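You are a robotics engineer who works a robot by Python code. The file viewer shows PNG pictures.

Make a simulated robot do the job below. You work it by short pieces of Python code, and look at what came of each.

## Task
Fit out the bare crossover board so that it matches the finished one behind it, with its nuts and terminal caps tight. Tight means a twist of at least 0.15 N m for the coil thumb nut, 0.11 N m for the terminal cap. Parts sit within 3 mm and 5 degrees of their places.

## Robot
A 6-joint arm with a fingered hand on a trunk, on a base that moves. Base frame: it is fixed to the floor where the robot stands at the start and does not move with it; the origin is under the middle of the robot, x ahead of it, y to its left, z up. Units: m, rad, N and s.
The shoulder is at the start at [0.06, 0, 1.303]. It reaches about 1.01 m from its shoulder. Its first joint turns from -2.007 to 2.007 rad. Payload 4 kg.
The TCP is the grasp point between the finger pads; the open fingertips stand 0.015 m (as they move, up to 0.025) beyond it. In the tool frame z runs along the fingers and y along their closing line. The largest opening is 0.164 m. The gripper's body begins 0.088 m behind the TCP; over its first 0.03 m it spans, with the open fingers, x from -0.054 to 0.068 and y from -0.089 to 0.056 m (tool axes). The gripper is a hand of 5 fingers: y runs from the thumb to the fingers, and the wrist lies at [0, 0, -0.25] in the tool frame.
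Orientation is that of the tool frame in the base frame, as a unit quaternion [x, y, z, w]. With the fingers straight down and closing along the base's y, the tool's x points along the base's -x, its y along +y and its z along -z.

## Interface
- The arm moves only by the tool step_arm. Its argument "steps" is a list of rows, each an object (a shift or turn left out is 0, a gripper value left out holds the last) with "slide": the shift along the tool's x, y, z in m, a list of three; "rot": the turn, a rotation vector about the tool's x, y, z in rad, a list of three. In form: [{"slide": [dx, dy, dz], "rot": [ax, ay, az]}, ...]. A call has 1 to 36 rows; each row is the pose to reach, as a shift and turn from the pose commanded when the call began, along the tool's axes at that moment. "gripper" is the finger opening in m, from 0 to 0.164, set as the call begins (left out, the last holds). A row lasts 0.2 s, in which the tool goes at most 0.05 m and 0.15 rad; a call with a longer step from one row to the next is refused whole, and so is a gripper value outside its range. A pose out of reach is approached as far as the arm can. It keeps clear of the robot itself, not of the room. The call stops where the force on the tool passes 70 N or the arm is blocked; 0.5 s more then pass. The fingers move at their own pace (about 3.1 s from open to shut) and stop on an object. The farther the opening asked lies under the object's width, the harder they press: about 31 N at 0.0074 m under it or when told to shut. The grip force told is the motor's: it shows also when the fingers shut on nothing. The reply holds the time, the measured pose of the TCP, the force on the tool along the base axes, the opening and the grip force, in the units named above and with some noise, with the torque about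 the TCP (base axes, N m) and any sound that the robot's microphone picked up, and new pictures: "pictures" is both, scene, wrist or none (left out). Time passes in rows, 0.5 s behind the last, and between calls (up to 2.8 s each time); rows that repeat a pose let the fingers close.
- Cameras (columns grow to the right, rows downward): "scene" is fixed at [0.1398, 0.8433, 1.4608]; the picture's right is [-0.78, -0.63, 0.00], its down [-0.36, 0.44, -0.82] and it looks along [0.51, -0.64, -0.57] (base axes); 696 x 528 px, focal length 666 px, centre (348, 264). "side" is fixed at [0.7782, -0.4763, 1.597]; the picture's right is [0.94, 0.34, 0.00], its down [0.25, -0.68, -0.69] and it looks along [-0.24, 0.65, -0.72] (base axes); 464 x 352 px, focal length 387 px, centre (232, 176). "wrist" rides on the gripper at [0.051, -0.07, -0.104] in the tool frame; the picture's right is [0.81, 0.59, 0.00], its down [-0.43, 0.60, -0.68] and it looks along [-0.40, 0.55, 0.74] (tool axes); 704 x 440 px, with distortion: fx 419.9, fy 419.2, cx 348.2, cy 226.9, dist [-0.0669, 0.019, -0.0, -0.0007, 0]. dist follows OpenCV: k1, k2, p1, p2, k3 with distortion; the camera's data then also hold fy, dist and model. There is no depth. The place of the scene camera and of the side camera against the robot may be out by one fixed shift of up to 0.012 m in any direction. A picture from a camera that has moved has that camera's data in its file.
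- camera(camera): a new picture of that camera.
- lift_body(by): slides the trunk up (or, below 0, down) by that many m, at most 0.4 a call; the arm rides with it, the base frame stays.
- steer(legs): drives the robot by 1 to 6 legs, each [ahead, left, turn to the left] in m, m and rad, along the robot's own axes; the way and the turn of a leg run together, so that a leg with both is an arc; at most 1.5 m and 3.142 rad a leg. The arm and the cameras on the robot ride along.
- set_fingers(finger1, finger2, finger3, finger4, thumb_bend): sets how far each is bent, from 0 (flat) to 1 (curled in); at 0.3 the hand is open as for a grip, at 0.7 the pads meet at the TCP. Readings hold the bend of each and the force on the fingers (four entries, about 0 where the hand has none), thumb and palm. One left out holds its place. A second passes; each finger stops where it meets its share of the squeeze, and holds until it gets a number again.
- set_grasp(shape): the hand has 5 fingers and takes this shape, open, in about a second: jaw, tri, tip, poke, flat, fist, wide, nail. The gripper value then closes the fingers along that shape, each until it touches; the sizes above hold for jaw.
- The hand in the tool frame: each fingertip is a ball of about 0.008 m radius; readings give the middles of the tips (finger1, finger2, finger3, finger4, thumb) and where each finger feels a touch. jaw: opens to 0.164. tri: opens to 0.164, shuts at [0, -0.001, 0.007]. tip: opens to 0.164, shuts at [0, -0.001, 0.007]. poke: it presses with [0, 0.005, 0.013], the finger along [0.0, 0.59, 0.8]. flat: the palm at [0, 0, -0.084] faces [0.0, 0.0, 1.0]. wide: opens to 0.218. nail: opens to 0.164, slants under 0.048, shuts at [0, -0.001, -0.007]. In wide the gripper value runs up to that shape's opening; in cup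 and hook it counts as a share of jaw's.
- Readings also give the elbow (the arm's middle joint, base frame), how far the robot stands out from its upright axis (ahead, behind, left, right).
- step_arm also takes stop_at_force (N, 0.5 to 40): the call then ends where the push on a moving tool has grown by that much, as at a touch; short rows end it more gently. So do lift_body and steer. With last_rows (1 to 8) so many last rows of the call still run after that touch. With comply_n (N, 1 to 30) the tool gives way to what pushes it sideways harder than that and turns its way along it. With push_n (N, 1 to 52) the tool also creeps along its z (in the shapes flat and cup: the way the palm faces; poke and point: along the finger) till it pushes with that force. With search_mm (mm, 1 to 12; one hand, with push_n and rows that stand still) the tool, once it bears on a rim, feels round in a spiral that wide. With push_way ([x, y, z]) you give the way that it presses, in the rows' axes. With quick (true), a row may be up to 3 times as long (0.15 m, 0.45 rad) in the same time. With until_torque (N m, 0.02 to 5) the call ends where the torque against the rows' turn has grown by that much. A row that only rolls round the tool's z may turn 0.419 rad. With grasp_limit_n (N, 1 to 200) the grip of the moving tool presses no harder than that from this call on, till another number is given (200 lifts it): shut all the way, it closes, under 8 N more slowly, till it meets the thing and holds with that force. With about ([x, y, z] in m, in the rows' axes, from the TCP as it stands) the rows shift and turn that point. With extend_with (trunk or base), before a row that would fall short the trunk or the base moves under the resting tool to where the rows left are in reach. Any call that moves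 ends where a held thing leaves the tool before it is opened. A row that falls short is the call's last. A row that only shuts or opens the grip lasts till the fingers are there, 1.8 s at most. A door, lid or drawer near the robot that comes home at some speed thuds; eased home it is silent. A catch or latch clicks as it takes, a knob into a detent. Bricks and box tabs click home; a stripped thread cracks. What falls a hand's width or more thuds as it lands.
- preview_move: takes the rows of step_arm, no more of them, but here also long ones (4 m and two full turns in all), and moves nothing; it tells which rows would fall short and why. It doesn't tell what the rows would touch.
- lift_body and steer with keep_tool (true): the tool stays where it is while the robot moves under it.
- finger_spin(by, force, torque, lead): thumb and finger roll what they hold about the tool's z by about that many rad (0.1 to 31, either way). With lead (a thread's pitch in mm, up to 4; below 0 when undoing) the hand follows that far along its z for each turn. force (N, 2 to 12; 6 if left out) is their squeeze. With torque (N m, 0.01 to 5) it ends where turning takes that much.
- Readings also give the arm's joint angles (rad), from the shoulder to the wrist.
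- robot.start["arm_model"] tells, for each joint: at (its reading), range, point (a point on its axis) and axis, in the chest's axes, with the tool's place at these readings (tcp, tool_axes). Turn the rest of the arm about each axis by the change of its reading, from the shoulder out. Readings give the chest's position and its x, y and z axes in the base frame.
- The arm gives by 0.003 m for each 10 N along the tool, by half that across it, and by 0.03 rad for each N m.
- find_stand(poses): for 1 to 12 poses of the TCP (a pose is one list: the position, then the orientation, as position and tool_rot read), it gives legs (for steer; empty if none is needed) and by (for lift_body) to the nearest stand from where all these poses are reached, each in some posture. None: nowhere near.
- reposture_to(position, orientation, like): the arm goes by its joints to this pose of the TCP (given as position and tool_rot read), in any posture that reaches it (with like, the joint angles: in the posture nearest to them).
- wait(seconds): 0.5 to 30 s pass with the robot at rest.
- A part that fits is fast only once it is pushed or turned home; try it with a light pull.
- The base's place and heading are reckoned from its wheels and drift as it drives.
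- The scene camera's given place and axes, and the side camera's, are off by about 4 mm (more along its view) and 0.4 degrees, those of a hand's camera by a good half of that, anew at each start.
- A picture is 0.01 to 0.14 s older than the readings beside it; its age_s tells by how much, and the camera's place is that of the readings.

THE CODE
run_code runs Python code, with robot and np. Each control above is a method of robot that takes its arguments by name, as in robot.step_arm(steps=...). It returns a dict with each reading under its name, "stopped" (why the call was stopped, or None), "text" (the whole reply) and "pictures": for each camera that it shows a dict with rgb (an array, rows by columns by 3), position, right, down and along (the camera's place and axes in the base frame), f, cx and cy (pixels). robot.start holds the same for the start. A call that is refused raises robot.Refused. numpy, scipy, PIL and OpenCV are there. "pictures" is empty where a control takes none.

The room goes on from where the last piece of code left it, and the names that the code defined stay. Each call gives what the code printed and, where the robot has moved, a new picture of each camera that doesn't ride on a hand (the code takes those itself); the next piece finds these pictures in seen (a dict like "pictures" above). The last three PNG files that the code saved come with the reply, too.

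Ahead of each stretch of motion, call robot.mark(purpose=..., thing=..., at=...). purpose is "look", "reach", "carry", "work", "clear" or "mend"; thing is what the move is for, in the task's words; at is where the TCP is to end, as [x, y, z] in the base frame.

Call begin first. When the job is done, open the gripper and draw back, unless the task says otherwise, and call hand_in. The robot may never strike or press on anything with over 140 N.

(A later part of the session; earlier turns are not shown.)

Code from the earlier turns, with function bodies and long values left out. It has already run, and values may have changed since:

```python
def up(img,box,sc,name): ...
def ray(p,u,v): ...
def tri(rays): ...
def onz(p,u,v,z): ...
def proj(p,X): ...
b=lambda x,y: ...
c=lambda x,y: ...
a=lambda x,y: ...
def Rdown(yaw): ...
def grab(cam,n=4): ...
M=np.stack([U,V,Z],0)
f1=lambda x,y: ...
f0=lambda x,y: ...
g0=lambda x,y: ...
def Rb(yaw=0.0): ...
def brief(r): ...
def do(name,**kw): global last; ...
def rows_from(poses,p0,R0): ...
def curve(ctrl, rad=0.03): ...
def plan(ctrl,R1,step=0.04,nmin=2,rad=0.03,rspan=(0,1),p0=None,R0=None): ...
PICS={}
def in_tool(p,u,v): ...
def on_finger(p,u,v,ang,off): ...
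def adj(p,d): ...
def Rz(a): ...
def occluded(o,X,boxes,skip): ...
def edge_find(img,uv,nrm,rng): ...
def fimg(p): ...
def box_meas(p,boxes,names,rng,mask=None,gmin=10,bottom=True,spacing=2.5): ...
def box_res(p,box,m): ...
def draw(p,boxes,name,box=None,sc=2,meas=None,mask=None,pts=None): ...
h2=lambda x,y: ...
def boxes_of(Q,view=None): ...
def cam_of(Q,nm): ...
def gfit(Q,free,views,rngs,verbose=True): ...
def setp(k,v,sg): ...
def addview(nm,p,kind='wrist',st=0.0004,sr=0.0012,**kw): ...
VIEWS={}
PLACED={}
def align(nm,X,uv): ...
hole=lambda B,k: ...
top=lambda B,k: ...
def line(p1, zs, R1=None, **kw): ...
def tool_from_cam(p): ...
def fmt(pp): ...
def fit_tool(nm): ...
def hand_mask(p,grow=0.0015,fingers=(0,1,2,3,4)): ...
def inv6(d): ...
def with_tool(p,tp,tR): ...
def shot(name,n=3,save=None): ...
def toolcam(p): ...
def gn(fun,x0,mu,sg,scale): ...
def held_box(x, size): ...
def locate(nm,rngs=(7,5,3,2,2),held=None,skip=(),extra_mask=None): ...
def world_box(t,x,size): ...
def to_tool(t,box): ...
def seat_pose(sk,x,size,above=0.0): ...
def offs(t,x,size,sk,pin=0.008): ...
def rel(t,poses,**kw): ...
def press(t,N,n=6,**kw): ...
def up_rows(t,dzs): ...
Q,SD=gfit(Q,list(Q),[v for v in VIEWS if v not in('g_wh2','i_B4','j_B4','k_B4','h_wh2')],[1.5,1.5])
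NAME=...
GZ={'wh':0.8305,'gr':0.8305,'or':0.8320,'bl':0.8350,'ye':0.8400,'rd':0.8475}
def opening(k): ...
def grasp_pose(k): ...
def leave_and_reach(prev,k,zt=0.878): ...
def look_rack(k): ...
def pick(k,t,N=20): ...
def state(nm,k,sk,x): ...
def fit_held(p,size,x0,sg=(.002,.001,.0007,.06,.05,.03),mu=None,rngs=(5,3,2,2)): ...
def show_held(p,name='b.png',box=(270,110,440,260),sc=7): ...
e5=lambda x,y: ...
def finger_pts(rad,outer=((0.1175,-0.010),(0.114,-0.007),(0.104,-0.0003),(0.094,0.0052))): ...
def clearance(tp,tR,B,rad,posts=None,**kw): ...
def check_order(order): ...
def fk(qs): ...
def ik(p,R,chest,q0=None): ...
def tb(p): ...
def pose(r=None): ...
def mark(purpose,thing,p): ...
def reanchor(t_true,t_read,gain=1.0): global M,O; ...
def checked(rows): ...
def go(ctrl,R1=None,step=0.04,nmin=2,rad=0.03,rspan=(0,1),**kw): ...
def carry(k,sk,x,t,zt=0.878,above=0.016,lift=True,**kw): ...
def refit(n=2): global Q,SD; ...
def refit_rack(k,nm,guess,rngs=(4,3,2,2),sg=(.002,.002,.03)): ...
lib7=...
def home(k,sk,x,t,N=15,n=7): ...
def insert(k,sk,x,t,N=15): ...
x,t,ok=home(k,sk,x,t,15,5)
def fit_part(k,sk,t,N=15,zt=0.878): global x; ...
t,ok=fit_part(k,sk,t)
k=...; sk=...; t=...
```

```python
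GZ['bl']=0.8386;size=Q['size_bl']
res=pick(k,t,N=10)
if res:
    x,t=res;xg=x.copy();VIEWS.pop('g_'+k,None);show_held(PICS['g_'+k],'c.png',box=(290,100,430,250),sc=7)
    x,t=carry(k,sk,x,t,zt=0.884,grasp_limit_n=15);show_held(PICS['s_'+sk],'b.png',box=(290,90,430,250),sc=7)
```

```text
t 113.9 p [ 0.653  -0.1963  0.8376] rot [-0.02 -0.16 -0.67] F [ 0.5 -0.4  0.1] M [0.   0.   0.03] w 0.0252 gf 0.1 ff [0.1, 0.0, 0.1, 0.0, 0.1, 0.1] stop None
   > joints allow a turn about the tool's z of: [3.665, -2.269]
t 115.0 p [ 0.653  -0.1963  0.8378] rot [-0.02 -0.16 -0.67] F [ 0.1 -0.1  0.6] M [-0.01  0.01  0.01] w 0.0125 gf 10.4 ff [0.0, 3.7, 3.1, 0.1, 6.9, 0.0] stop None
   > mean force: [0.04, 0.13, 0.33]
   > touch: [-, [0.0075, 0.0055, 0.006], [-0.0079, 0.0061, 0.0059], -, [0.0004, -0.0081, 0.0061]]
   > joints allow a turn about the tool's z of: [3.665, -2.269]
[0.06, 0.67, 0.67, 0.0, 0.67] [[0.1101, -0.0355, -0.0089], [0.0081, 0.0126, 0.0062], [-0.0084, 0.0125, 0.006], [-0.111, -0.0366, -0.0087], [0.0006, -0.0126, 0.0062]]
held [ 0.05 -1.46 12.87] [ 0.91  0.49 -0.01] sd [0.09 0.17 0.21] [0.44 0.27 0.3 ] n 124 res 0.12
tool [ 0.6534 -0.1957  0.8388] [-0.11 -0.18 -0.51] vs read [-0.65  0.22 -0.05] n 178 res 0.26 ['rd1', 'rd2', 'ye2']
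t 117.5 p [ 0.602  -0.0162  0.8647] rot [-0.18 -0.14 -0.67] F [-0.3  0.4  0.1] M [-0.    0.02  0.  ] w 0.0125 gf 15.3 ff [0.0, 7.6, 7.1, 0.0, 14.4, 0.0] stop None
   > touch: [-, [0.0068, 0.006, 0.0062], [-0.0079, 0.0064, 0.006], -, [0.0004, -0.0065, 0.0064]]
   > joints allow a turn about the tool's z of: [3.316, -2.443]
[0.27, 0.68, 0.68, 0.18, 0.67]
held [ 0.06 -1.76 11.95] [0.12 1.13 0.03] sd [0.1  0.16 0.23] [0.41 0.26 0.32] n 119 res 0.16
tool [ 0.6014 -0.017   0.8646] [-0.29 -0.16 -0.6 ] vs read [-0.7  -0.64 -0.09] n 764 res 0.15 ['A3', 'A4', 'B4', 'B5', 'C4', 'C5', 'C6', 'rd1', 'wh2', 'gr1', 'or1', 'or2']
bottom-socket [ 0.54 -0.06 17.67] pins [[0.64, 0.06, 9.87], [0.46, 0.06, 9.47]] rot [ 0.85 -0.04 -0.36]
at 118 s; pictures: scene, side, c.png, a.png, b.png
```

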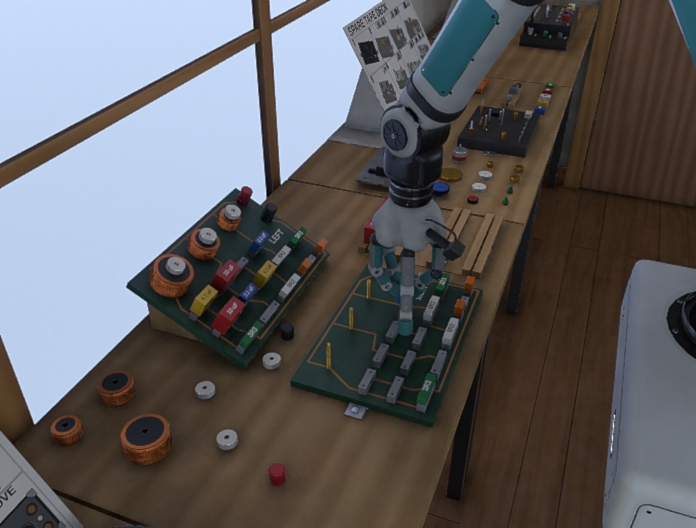

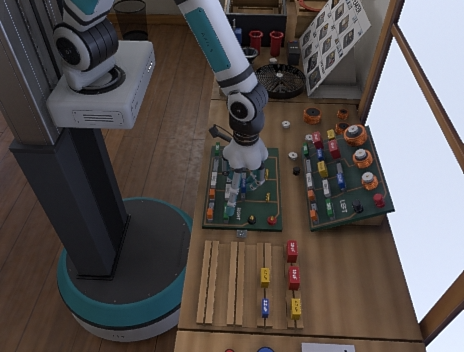

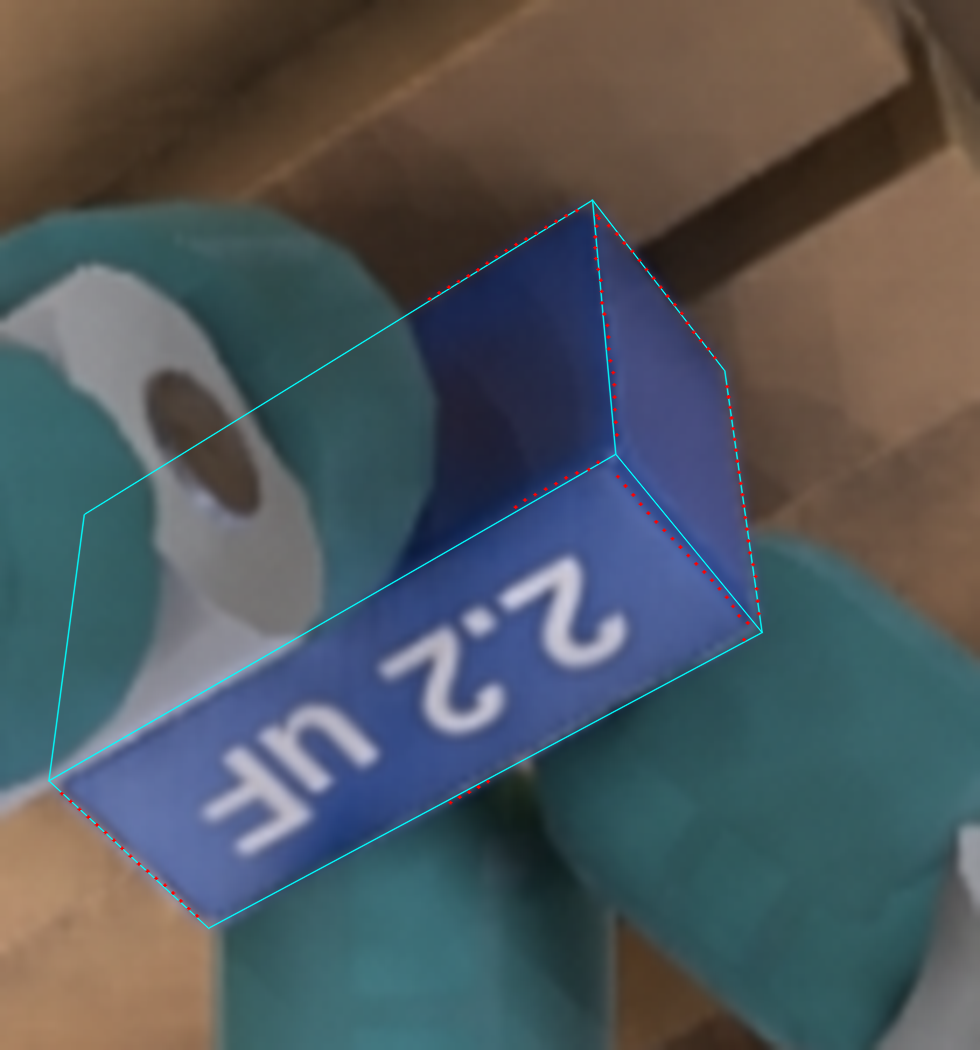

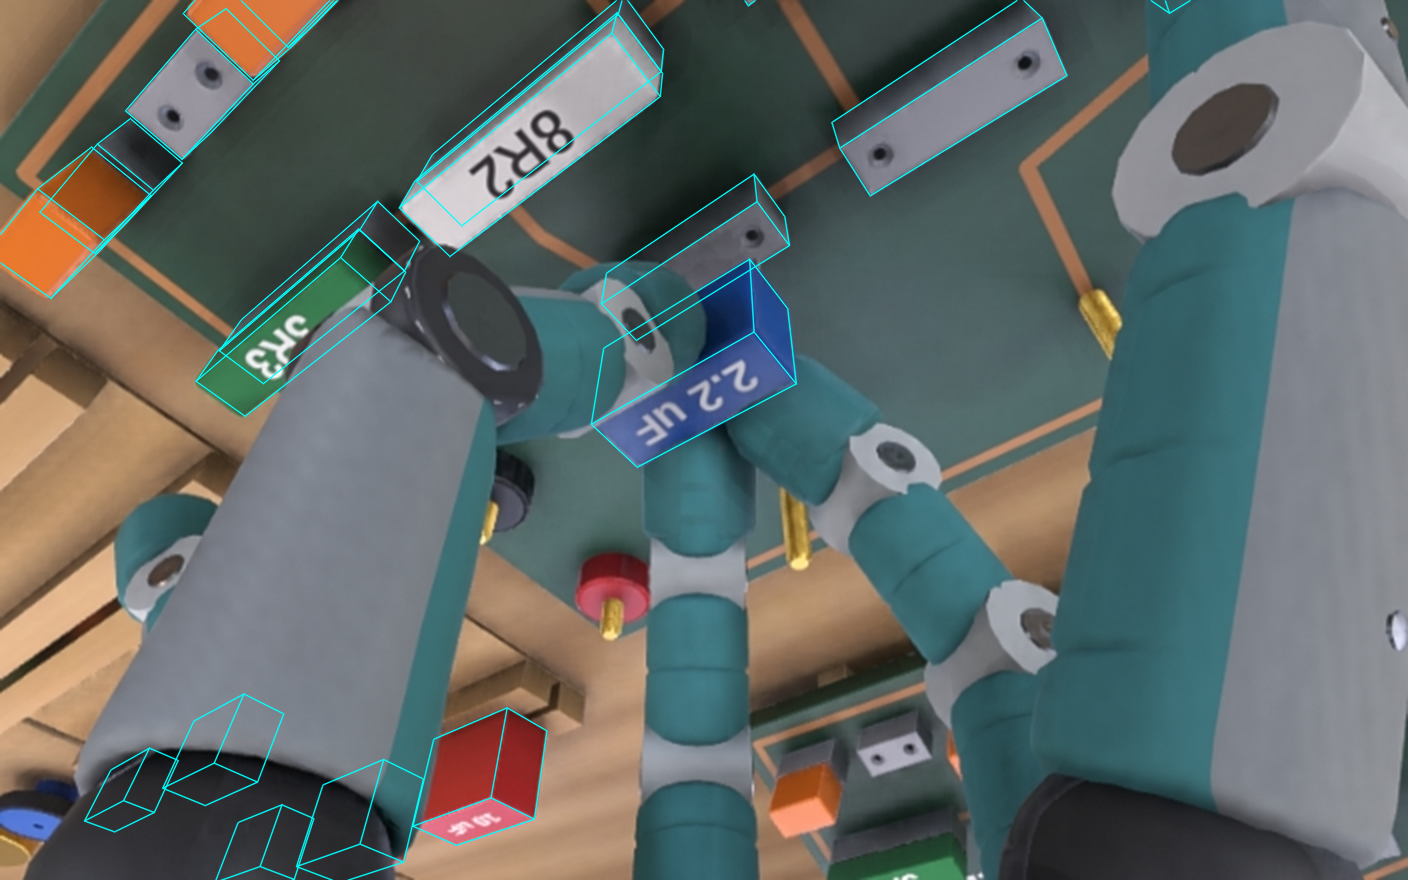

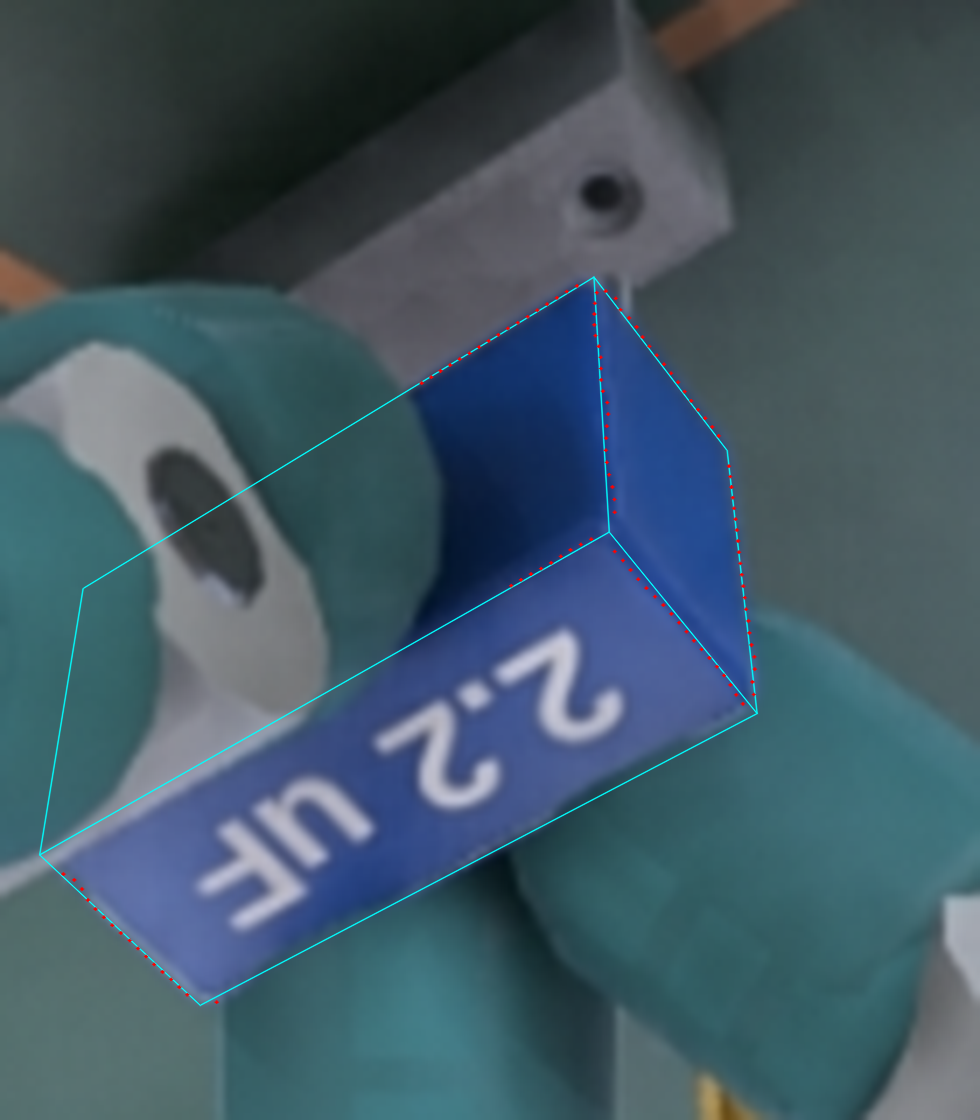

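```python
x[4]=0.5*x[4]
x,t,ok=insert(k,sk,x,t);print(ok)
if ok:
    prev=k;k,sk='bl2','B2'
    t=leave_and_reach(prev,k,zt=0.882)
```

```text
t 119.3 p [ 0.6006 -0.0164  0.8531] rot [-0.69 -0.22 -0.09] F [-1.7  0.3 -0.7] M [ 0.03 -0.02 -0.03] w 0.0123 gf 15.2 ff [0.0, 7.9, 7.0, 0.0, 15.3, 0.1] stop stopped in row 7: the force on the tool changed by as much as was asked; the commanded pose now lies on the row's line, as far along as the tool got
   > touch: [-, [0.0084, 0.005, 0.0064], [-0.0075, 0.0048, 0.0061], -, [0.0001, -0.0081, 0.0067]]
   > joints allow a turn about the tool's z of: [3.316, -2.443]
   > stopped in row 7: the force on the tool changed by as much as was asked; the commanded pose now lies on the row's line, as far along as the tool got
held [ 0.25 -2.2  11.7 ] [0.18 1.23 0.19] sd [0.1  0.18 0.23] [0.43 0.25 0.33] n 126 res 0.1
tool [ 0.6007 -0.0163  0.853 ] [-0.71 -0.26 -0.15] vs read [ 0.02 -0.26 -0.36] n 702 res 0.16 ['A3', 'A4', 'B3', 'B4', 'B5', 'C4', 'C5', 'C6', 'rd1', 'wh2', 'gr1', 'or1', 'or2']
bottom-socket [-0.53  0.72  6.32] pins [[-0.5, 0.79, -1.56], [-0.53, 0.79, -1.81]] rot [ 0.52 -0.08 -0.08]
t 120.9 p [ 0.6006 -0.0148  0.8462] rot [-0.69 -0.22 -0.09] F [-0.5 -1.1 13.7] M [-0.01  0.06 -0.02] w 0.0131 gf 15.3 ff [0.0, 10.3, 9.2, 0.1, 20.1, 0.0] stop None
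   > mean force: [-0.59, -0.94, 8.81]
   > touch: [-, [0.0069, 0.0049, 0.0051], [-0.0075, 0.0049, 0.005], -, [0.0007, -0.0075, 0.0063]]
   > joints allow a turn about the tool's z of: [3.316, -2.443]
   > heard: snap
held [-0.05 -2.21 10.67] [0.48 1.8  0.2 ] sd [0.1  0.18 0.22] [0.41 0.23 0.33] n 126 res 0.11
tool [ 0.601  -0.0163  0.8463] [-0.81 -0.36 -0.13] vs read [ 0.11 -1.24 -0.32] n 741 res 0.19 ['A3', 'A4', 'B3', 'B4', 'B5', 'C4', 'C5', 'C6', 'rd1', 'wh2', 'gr1', 'or1', 'or2']
bottom-socket [-0.25  0.49  0.66] pins [[-0.25, 0.63, -7.1], [-0.29, 0.63, -7.57]] rot [ 0.98  0.12 -0.07]
t 121.8 p [ 0.6004 -0.0155  0.8474] rot [-0.78 -0.29  0.07] F [ 0.8 -2.7 -1.1] M [-0.01 -0.02 -0.02] w 0.0126 gf 15.0 ff [0.0, 8.7, 7.6, 0.0, 15.3, 0.1] stop None
   > mean force: [0.7, -1.71, -0.85]
   > touch: [-, [0.0078, 0.0046, 0.0054], [-0.0078, 0.0056, 0.006], -, [-0.0005, -0.0082, 0.0056]]
   > joints allow a turn about the tool's z of: [3.316, -2.443]
held [ 0.  -2.4 11.5] [ 0.25  1.98 -0.1 ] sd [0.1  0.17 0.22] [0.42 0.22 0.28] n 127 res 0.08
tool [ 0.6009 -0.0161  0.8477] [-0.74 -0.28 -0.11] vs read [ 0.06 -0.18 -0.56] n 739 res 0.18 ['A3', 'A4', 'B3', 'B4', 'B5', 'C4', 'C5', 'C6', 'rd1', 'wh2', 'gr1', 'or1', 'or2']
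bottom-socket [-0.57  0.74  1.24] pins [[-0.62, 0.91, -6.46], [-0.5, 0.92, -7.06]] rot [ 1.25 -0.04  0.25]
True
t 123.3 p [ 0.6009 -0.0159  0.8491] rot [-0.78 -0.29  0.07] F [ 0.2 -0.7 -2. ] M [-0.03 -0.01 -0.02] w 0.0251 gf 0.1 ff [0.1, 0.0, 0.0, 0.1, 0.0, 0.0] stop None
   > mean force: [0.73, -0.49, -0.28]
   > joints allow a turn about the tool's z of: [3.316, -2.443]
t 126.8 p [ 0.6531 -0.3325  0.8577] rot [0.28 0.2  1.05] F [-0.5  0.2 -0.8] M [ 0.    0.01 -0.02] w 0.0251 gf 0.2 ff [0.0, 0.0, 0.1, 0.1, 0.0, 0.0] stop None
   > joints allow a turn about the tool's z of: [3.84, -2.094]
tool [ 0.6527 -0.3318  0.8577] [0.27 0.08 0.98] vs read [-0.86  0.24  0.32] n 405 res 0.31 ['ye1', 'bl2', 'rd1', 'rd2', 'ye2']
bl2 [ 0.6512 -0.331  -0.002 ] was [ 0.6513 -0.3312  0.0154] n 173 tips [0.0118, 0.0164, 0.0076] [0.0001, -0.0201, 0.0067] [0.0, 0.64, 0.64, 0.0, 0.64]
at 127 s; pictures: scene, side, b.png, a.png
```

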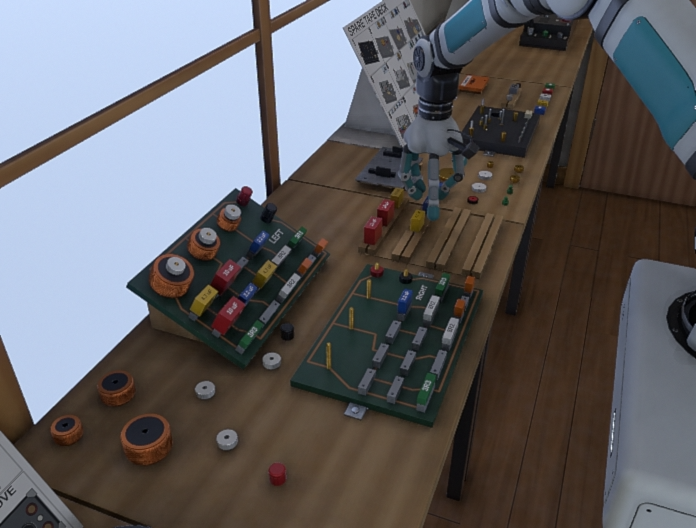

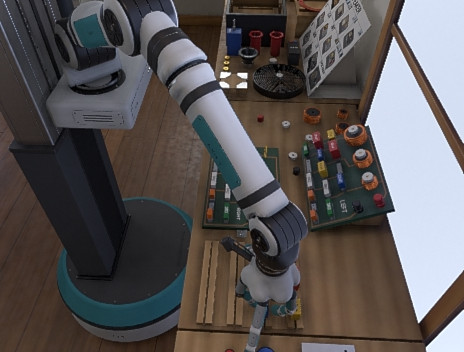

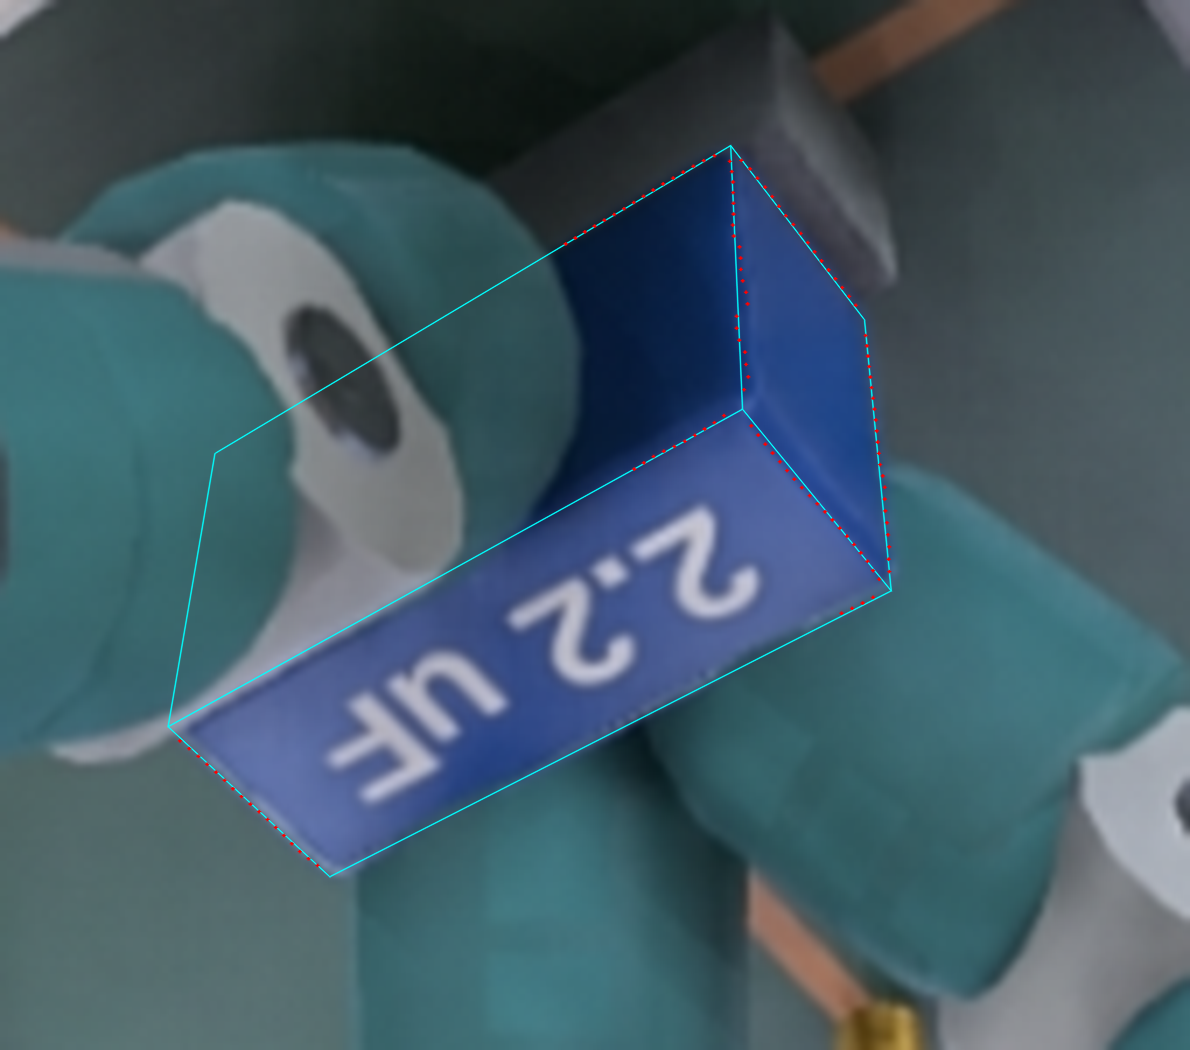

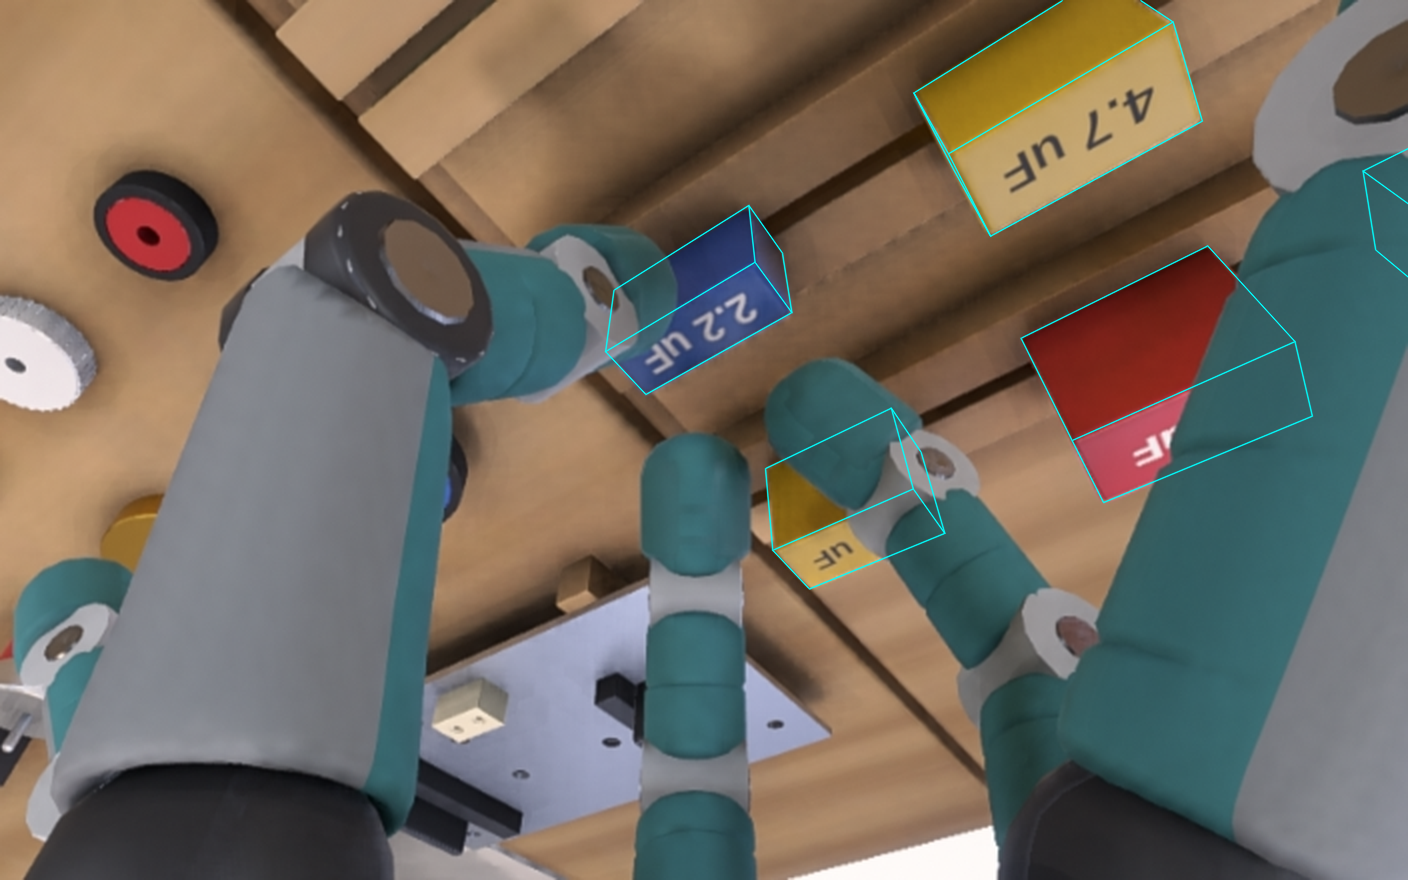

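```python
lib7=lib7.replace("d=0.0004*(F+2.0)+0.0012","d=0.0004*(F+2.0)+0.0018");open('lib7.py','w').write(lib7);exec(lib7)
def fit_part(k,sk,t,N=15,zt=0.878):
    global x
    res=pick(k,t,N=N)
    if not res: return t,False
    x,t=res;VIEWS.pop('g_'+k,None);x[4]*=0.5;xg=x.copy()
    x,t=carry(k,sk,x,t,zt=zt);x[4]*=0.5
    if np.abs(x[:3]-xg[:3]).max()>0.0014 or np.abs(np.degrees(x[3:]-xg[3:])).max()>4.5: print('CHECK the part in the hand');return t,False
    x,t,ok=insert(k,sk,x,t);return t,ok
t,ok=fit_part(k,sk,t,zt=0.890);print(ok)
if ok:
    prev=k;k,sk='ye1','A1'
    t=leave_and_reach(prev,k,zt=0.884)
```

```text
t 128.4 p [ 0.6542 -0.3319  0.8387] rot [ 0.  0. -0.] F [ 0.2 -0.1 -0.6] M [ 0.   -0.02 -0.01] w 0.0251 gf 0.0 ff [0.0, 0.0, 0.0, 0.0, 0.0, 0.1] stop None
   > joints allow a turn about the tool's z of: [3.84, -2.094]
t 129.5 p [ 0.6543 -0.3319  0.8386] rot [ 0.  0. -0.] F [ 0.8  0.5 -0.4] M [0.   0.01 0.04] w 0.0109 gf 15.2 ff [0.0, 6.2, 6.5, 0.1, 11.7, 0.0] stop None
   > mean force: [-0.2, 0.04, 0.57]
   > touch: [-, [0.0059, 0.0047, 0.0059], [-0.0069, 0.0051, 0.0065], -, [-0.0002, -0.0085, 0.0056]]
   > joints allow a turn about the tool's z of: [3.84, -2.094]
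[0.06, 0.68, 0.68, 0.06, 0.67] [[0.1093, -0.0359, -0.0067], [0.0069, 0.0108, 0.0054], [-0.0067, 0.0095, 0.006], [-0.1102, -0.0357, -0.008], [0.0001, -0.0132, 0.0066]]
held [-0.41 -2.34 12.17] [-0.79  0.45  0.26] sd [0.13 0.19 0.25] [0.52 0.3  0.32] n 120 res 0.22
tool [ 0.6539 -0.3305  0.838 ] [-0.07 -0.02 -0.15] vs read [-0.46  0.7  -0.95] n 330 res 0.28 ['ye1', 'rd2', 'ye2']
t 134.7 p [0.5615 0.0932 0.8642] rot [-0.18  0.44 -0.09] F [-0.2 -0.5 -0.1] M [ 0.03  0.03 -0.01] w 0.0101 gf 15.4 ff [0.0, 8.1, 9.4, 0.0, 16.4, 0.1] stop None
   > touch: [-, [0.0072, 0.0043, 0.0063], [-0.0067, 0.005, 0.0074], -, [-0.0006, -0.0091, 0.0057]]
   > joints allow a turn about the tool's z of: [3.142, -2.793]
[0.27, 0.68, 0.68, 0.27, 0.67]
held [ 0.01 -3.09 11.2 ] [-0.9   0.07  0.56] sd [0.09 0.15 0.2 ] [0.49 0.26 0.27] n 126 res 0.16
tool [0.562  0.0929 0.8644] [-0.01  0.31 -0.16] vs read [-0.12 -0.09  0.16] n 941 res 0.13 ['A1', 'A2', 'A3', 'A4', 'B1', 'B2', 'C2', 'C3', 'C4', 'C5', 'C6', 'gr2', 'wh1', 'or1', 'or2']
bottom-socket [-0.75 -0.12 18.31] pins [[-0.56, -0.11, 10.32], [-0.78, -0.11, 10.29]] rot [ 0.05 -0.6  -0.46]
t 136.1 p [0.5646 0.0936 0.8555] rot [-0.36  0.87  0.32] F [ 0.2 -0.5 -0.2] M [-0.01  0.03  0.01] w 0.0106 gf 14.8 ff [0.1, 8.3, 9.4, 0.0, 17.1, 0.1] stop stopped in row 5: the force on the tool changed by as much as was asked; the commanded pose now lies on the row's line, as far along as the tool got
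   > touch: [-, [0.0071, 0.0052, 0.0052], [-0.0064, 0.0043, 0.0072], -, [0.0, -0.0084, 0.0061]]
   > joints allow a turn about the tool's z of: [3.142, -2.793]
   > stopped in row 5: the force on the tool changed by as much as was asked; the commanded pose now lies on the row's line, as far along as the tool got
held [ 0.16 -3.61 10.82] [ 0.42 -0.07  0.76] sd [0.1  0.16 0.21] [0.55 0.27 0.27] n 122 res 0.12
tool [0.5632 0.0932 0.8559] [-0.25  0.84  0.33] vs read [-0.51 -0.48  0.33] n 930 res 0.12 ['A1', 'A2', 'A3', 'B1', 'B2', 'C2', 'C3', 'C4', 'C5', 'C6', 'gr2', 'wh1', 'or1', 'or2']
bottom-socket [-0.49  0.12 10.18] pins [[-0.62, 0.07, 2.1], [-0.7, 0.07, 2.26]] rot [-0.32  1.25 -0.17]
NOT ENTERED
False
at 136 s; pictures: scene, side, a.png, b.png
```

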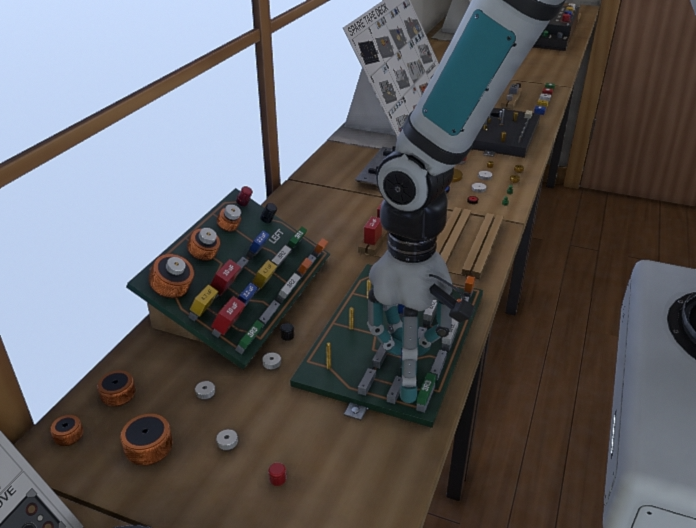

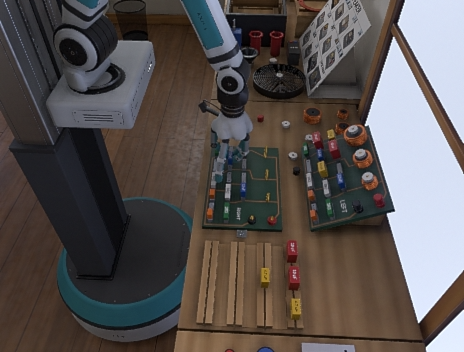

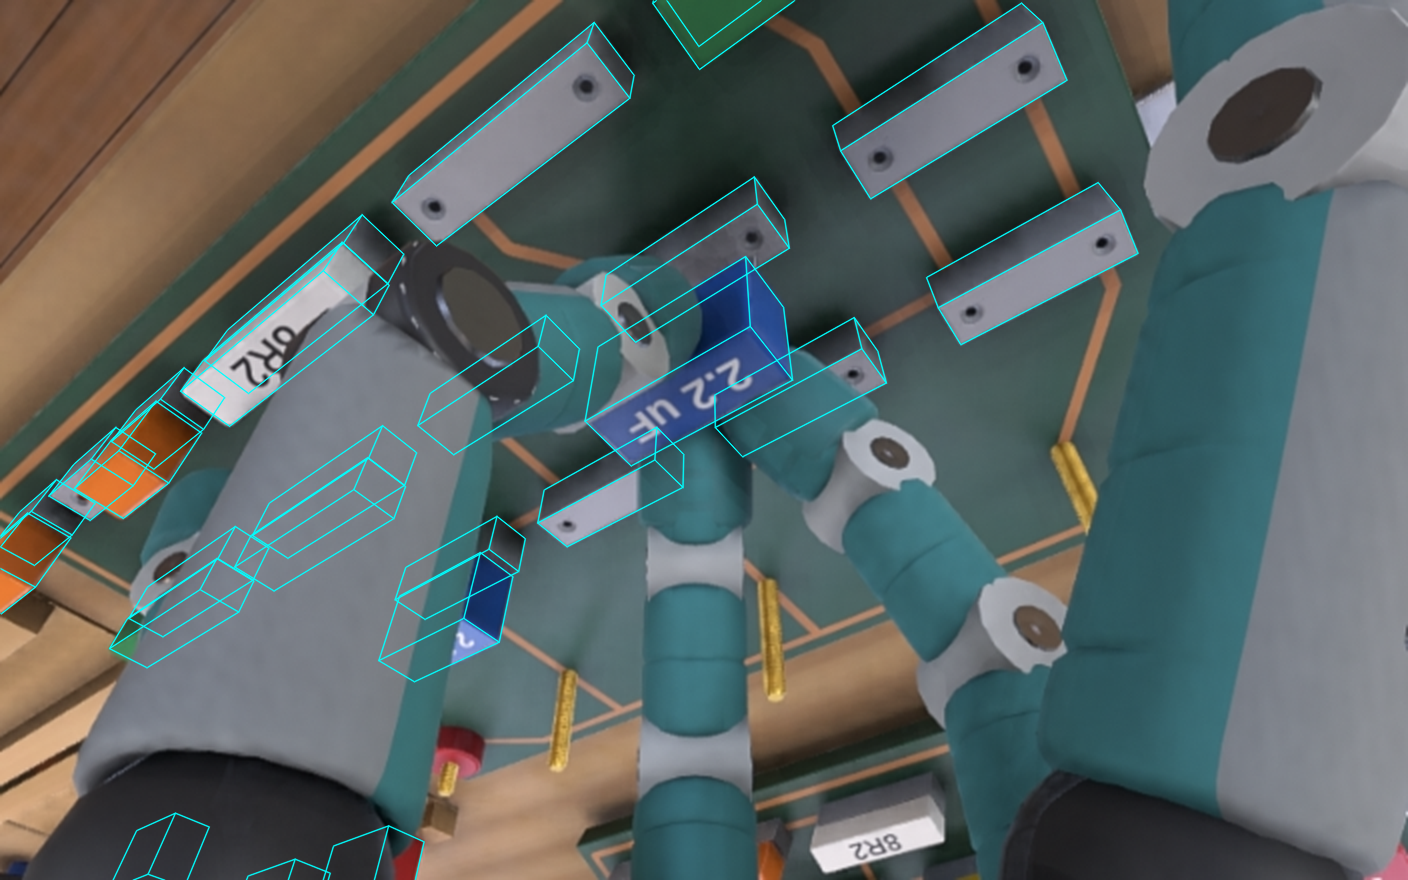

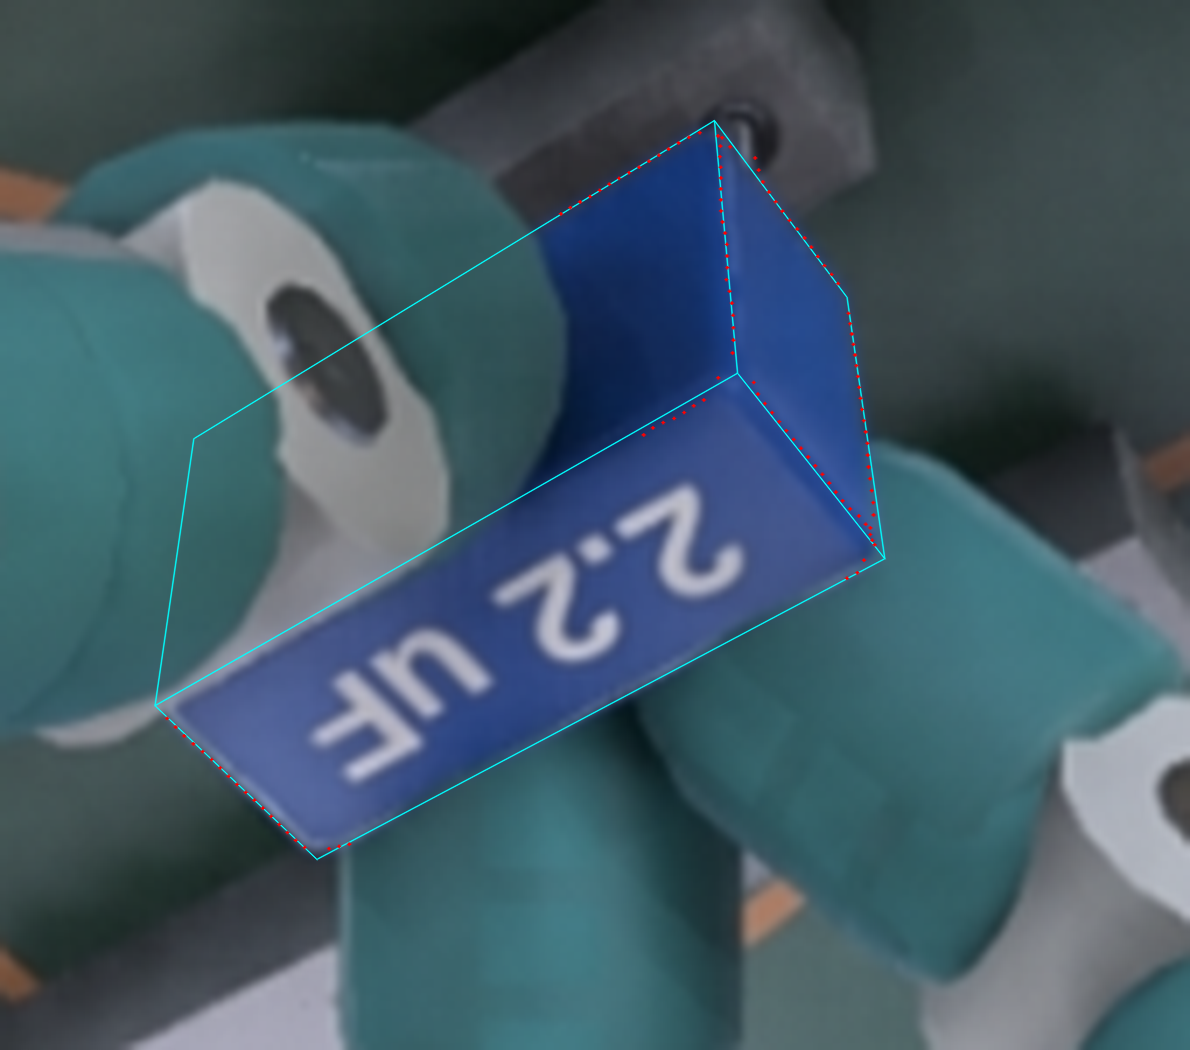

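```python
up(PICS['i']['rgb'],(350,105,410,160),16,'c.png')
r=press(t,9,5)
x,t,o=state('j',k,sk,x);show_held(PICS['j'])
if o[2]<0.0075:
    x,t,ok=home(k,sk,x,t,15,6);print(ok)
    if ok:
        prev=k;k,sk='ye1','A1'
        t=leave_and_reach(prev,k,zt=0.884)
```

```text
t 137.5 p [0.5628 0.0917 0.8516] rot [-0.36  0.87  0.32] F [-0.7  2.2  7.1] M [ 0.07  0.04 -0.02] w 0.0117 gf 14.9 ff [0.0, 10.2, 9.6, 0.0, 19.2, 0.0] stop None
   > mean force: [-0.71, 0.5, 4.86]
   > touch: [-, [0.0072, 0.0044, 0.0057], [-0.0066, 0.0043, 0.0056], -, [0.0001, -0.0088, 0.0059]]
   > joints allow a turn about the tool's z of: [3.142, -2.793]
held [ 0.27 -3.76  9.96] [-1.54 -0.03  0.77] sd [0.1  0.16 0.2 ] [0.51 0.26 0.25] n 127 res 0.13
tool [0.5628 0.093  0.8514] [-0.22  0.87  0.32] vs read [-0.08  0.72 -0.44] n 908 res 0.12 ['A1', 'A2', 'A3', 'A4', 'B1', 'B2', 'C2', 'C3', 'C4', 'C5', 'C6', 'gr2', 'wh1', 'or1', 'or2']
bottom-socket [-0.64  0.13  6.56] pins [[-0.51, 0.09, -1.5], [-0.6, 0.09, -1.38]] rot [-0.25 -0.66 -0.19]
t 138.9 p [0.563  0.0934 0.8465] rot [-0.36  0.87  0.32] F [-1.6  1.9 14. ] M [0.04 0.03 0.01] w 0.0117 gf 15.2 ff [0.1, 10.3, 10.3, 0.1, 20.7, 0.0] stop None
   > mean force: [-0.94, 1.15, 8.69]
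   > touch: [-, [0.0068, 0.0041, 0.0062], [-0.0066, 0.004, 0.0062], -, [0.0, -0.0093, 0.0056]]
   > joints allow a turn about the tool's z of: [3.142, -2.793]
   > heard: snap
held [ 0.29 -3.66  9.49] [-1.5  -0.38  0.59] sd [0.1  0.15 0.21] [0.49 0.28 0.26] n 131 res 0.13
tool [0.5629 0.0932 0.8459] [-0.25  0.83  0.33] vs read [-0.31  0.08 -0.69] n 905 res 0.11 ['A1', 'A2', 'A3', 'B1', 'B2', 'B3', 'C2', 'C3', 'C4', 'C5', 'C6', 'gr1', 'gr2', 'wh1', 'or1', 'or2']
bottom-socket [-0.48  0.25  1.53] pins [[-0.39, 0.16, -6.61], [-0.39, 0.17, -6.31]] rot [-0.63 -0.66  0.  ]
t 139.8 p [0.5635 0.0932 0.8468] rot [-0.26  0.94  0.32] F [-0.6  2.3 -5.8] M [ 0.02 -0.02 -0.03] w 0.0112 gf 14.3 ff [0.0, 7.9, 8.0, 0.1, 15.9, 0.1] stop None
   > mean force: [-0.73, 1.35, -5.03]
   > touch: [-, [0.0084, 0.0041, 0.0061], [-0.007, 0.004, 0.0062], -, [0.0, -0.0087, 0.0063]]
   > joints allow a turn about the tool's z of: [3.142, -2.793]
held [ 0.57 -3.82 10.64] [-2.14 -0.08  0.56] sd [0.1  0.15 0.21] [0.46 0.27 0.28] n 126 res 0.13
tool [0.5628 0.0929 0.8478] [-0.22  0.89  0.32] vs read [-0.79 -0.44  0.17] n 911 res 0.12 ['A1', 'A2', 'A3', 'B1', 'B2', 'B3', 'C2', 'C3', 'C4', 'C5', 'C6', 'gr1', 'gr2', 'wh1', 'or1', 'or2']
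bottom-socket [-0.61  0.24  2.23] pins [[-0.44, 0.19, -5.84], [-0.43, 0.19, -5.7]] rot [-0.3  -1.25  0.02]
False
at 140 s; pictures: scene, side, c.png, b.png
```

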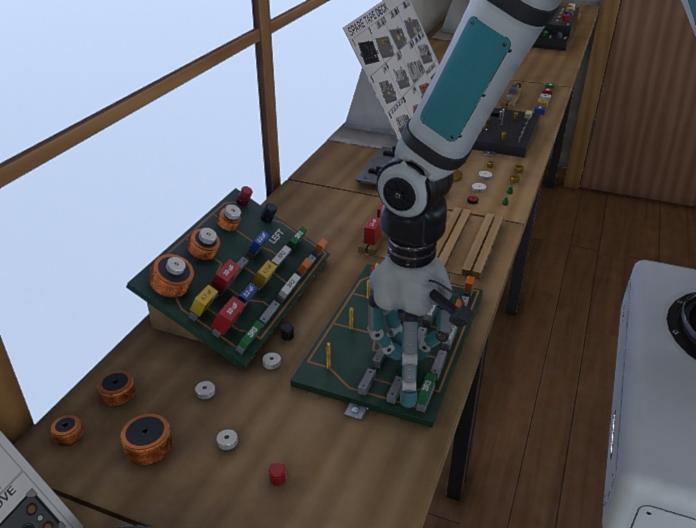

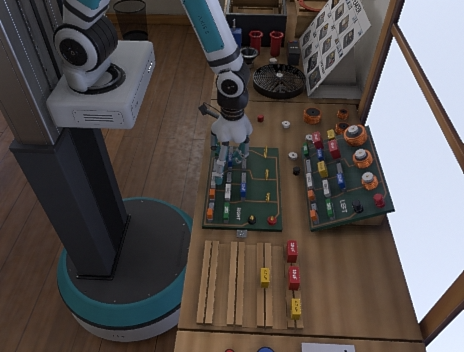

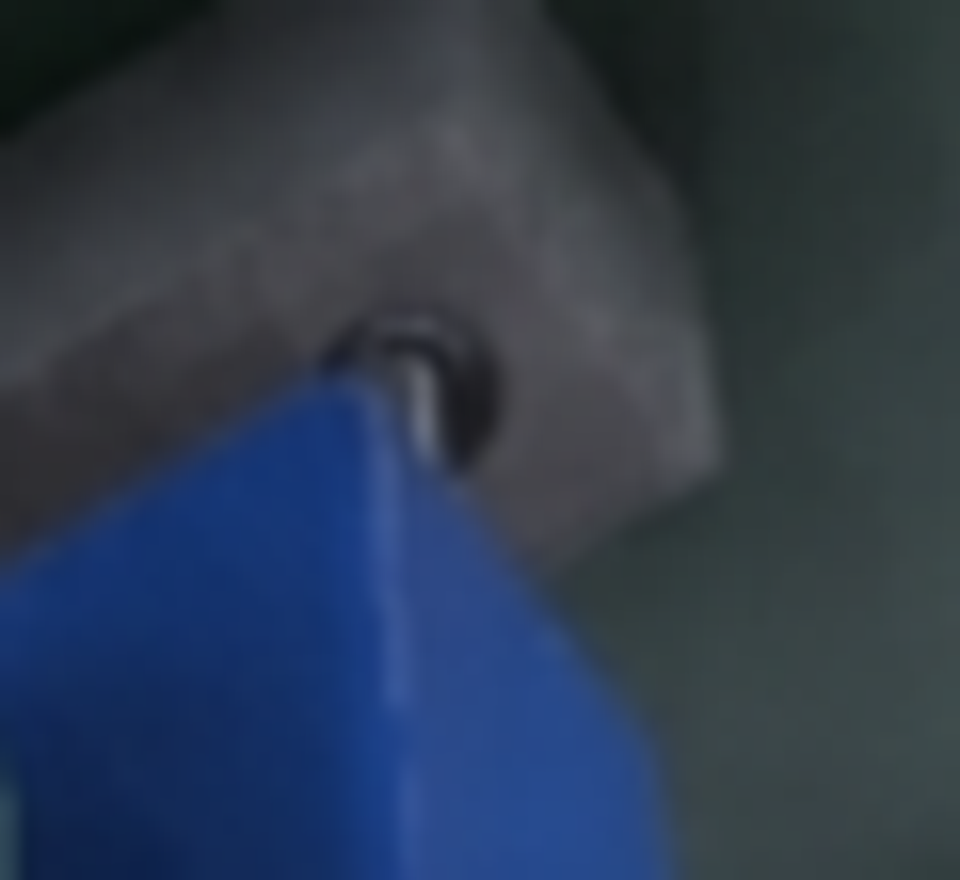

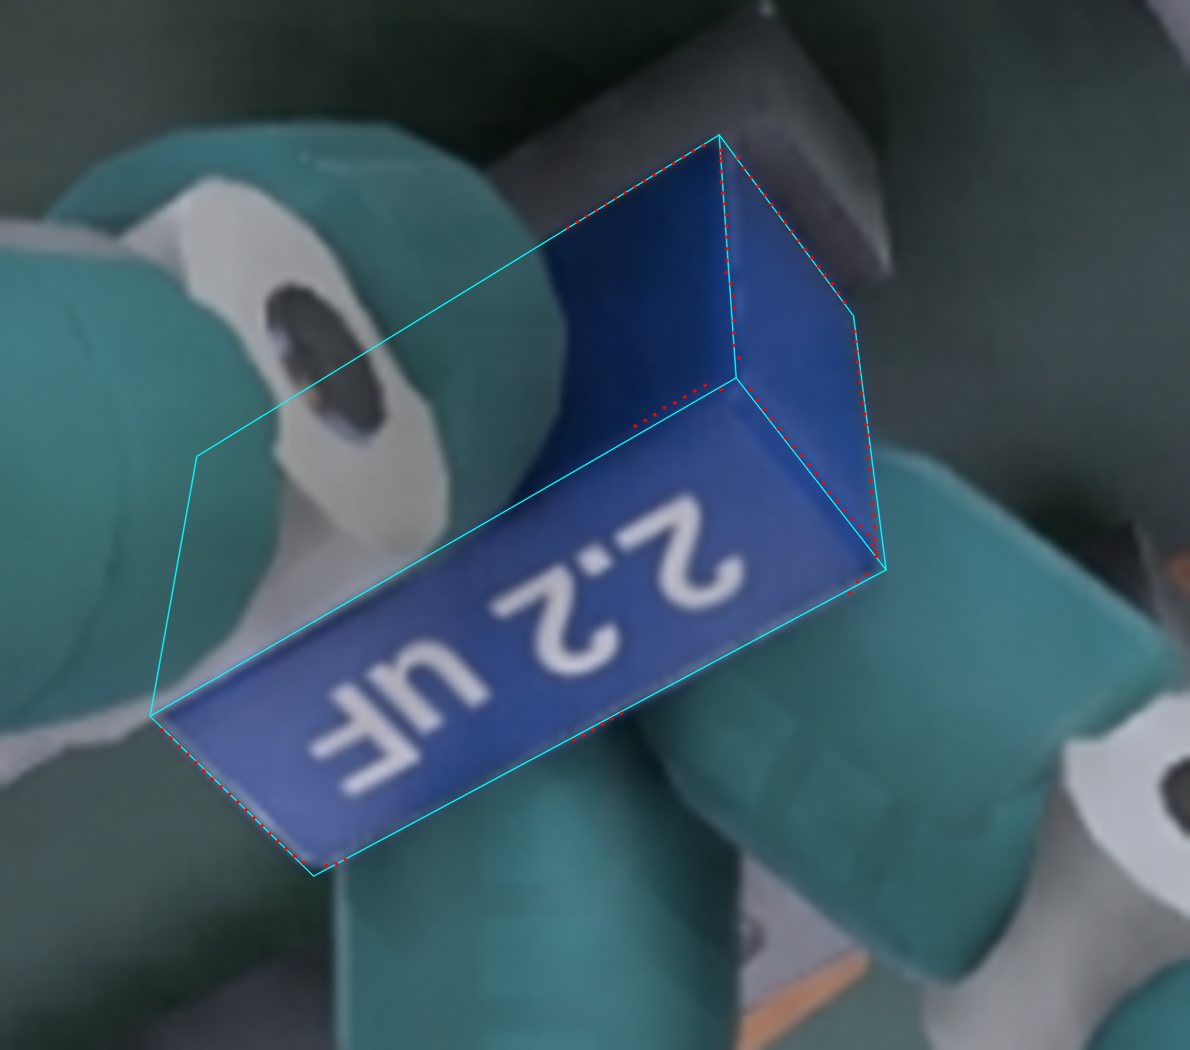

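```python
PLACED[k]=sk
lib7=lib7.replace("o[2]>0.0016","o[2]>0.0022").replace("ok=o[2]<0.0018","ok=o[2]<0.003 and (M@np.array(r['mean force']))[2]<-0.5").replace("+0.0018","+0.0015").replace("o[2]>0.0088","o[2]>0.0095");open('lib7.py','w').write(lib7);exec(lib7)
prev=k;k,sk='ye1','A1'
t=leave_and_reach(prev,k,zt=0.884)
S=tb(grab('scene',6));up(S['rgb'],(340,260,500,430),6,'c.png')
```

```text
t 142.2 p [0.5635 0.0934 0.8468] rot [-0.36  0.87  0.48] F [1.3 0.4 0.1] M [ 0.    0.01 -0.01] w 0.0249 gf 0.1 ff [0.1, 0.0, 0.2, 0.1, 0.0, 0.0] stop None
   > mean force: [-0.23, 0.19, -0.17]
   > joints allow a turn about the tool's z of: [3.142, -2.793]
t 146.4 p [ 0.6531 -0.2642  0.8669] rot [0.25 0.04 0.07] F [0.  0.  0.3] M [-0.03 -0.02 -0.02] w 0.0287 gf 0.0 ff [0.0, 0.1, 0.0, 0.0, 0.0, 0.0] stop None
   > joints allow a turn about the tool's z of: [3.665, -2.094]
tool [ 0.6523 -0.2639  0.8664] [ 0.21  0.04 -0.1 ] vs read [-1.12  0.35 -0.46] n 349 res 0.25 ['ye1', 'rd1', 'rd2', 'ye2']
ye1 [ 0.6516 -0.2634 -0.008 ] was [ 0.6518 -0.2634  0.0007] n 186 tips [0.0132, 0.0173, 0.0073] [-0.0003, -0.0222, 0.0075] [0.0, 0.63, 0.63, 0.0, 0.63]
at 146 s; pictures: scene, side, a.png, c.png
```

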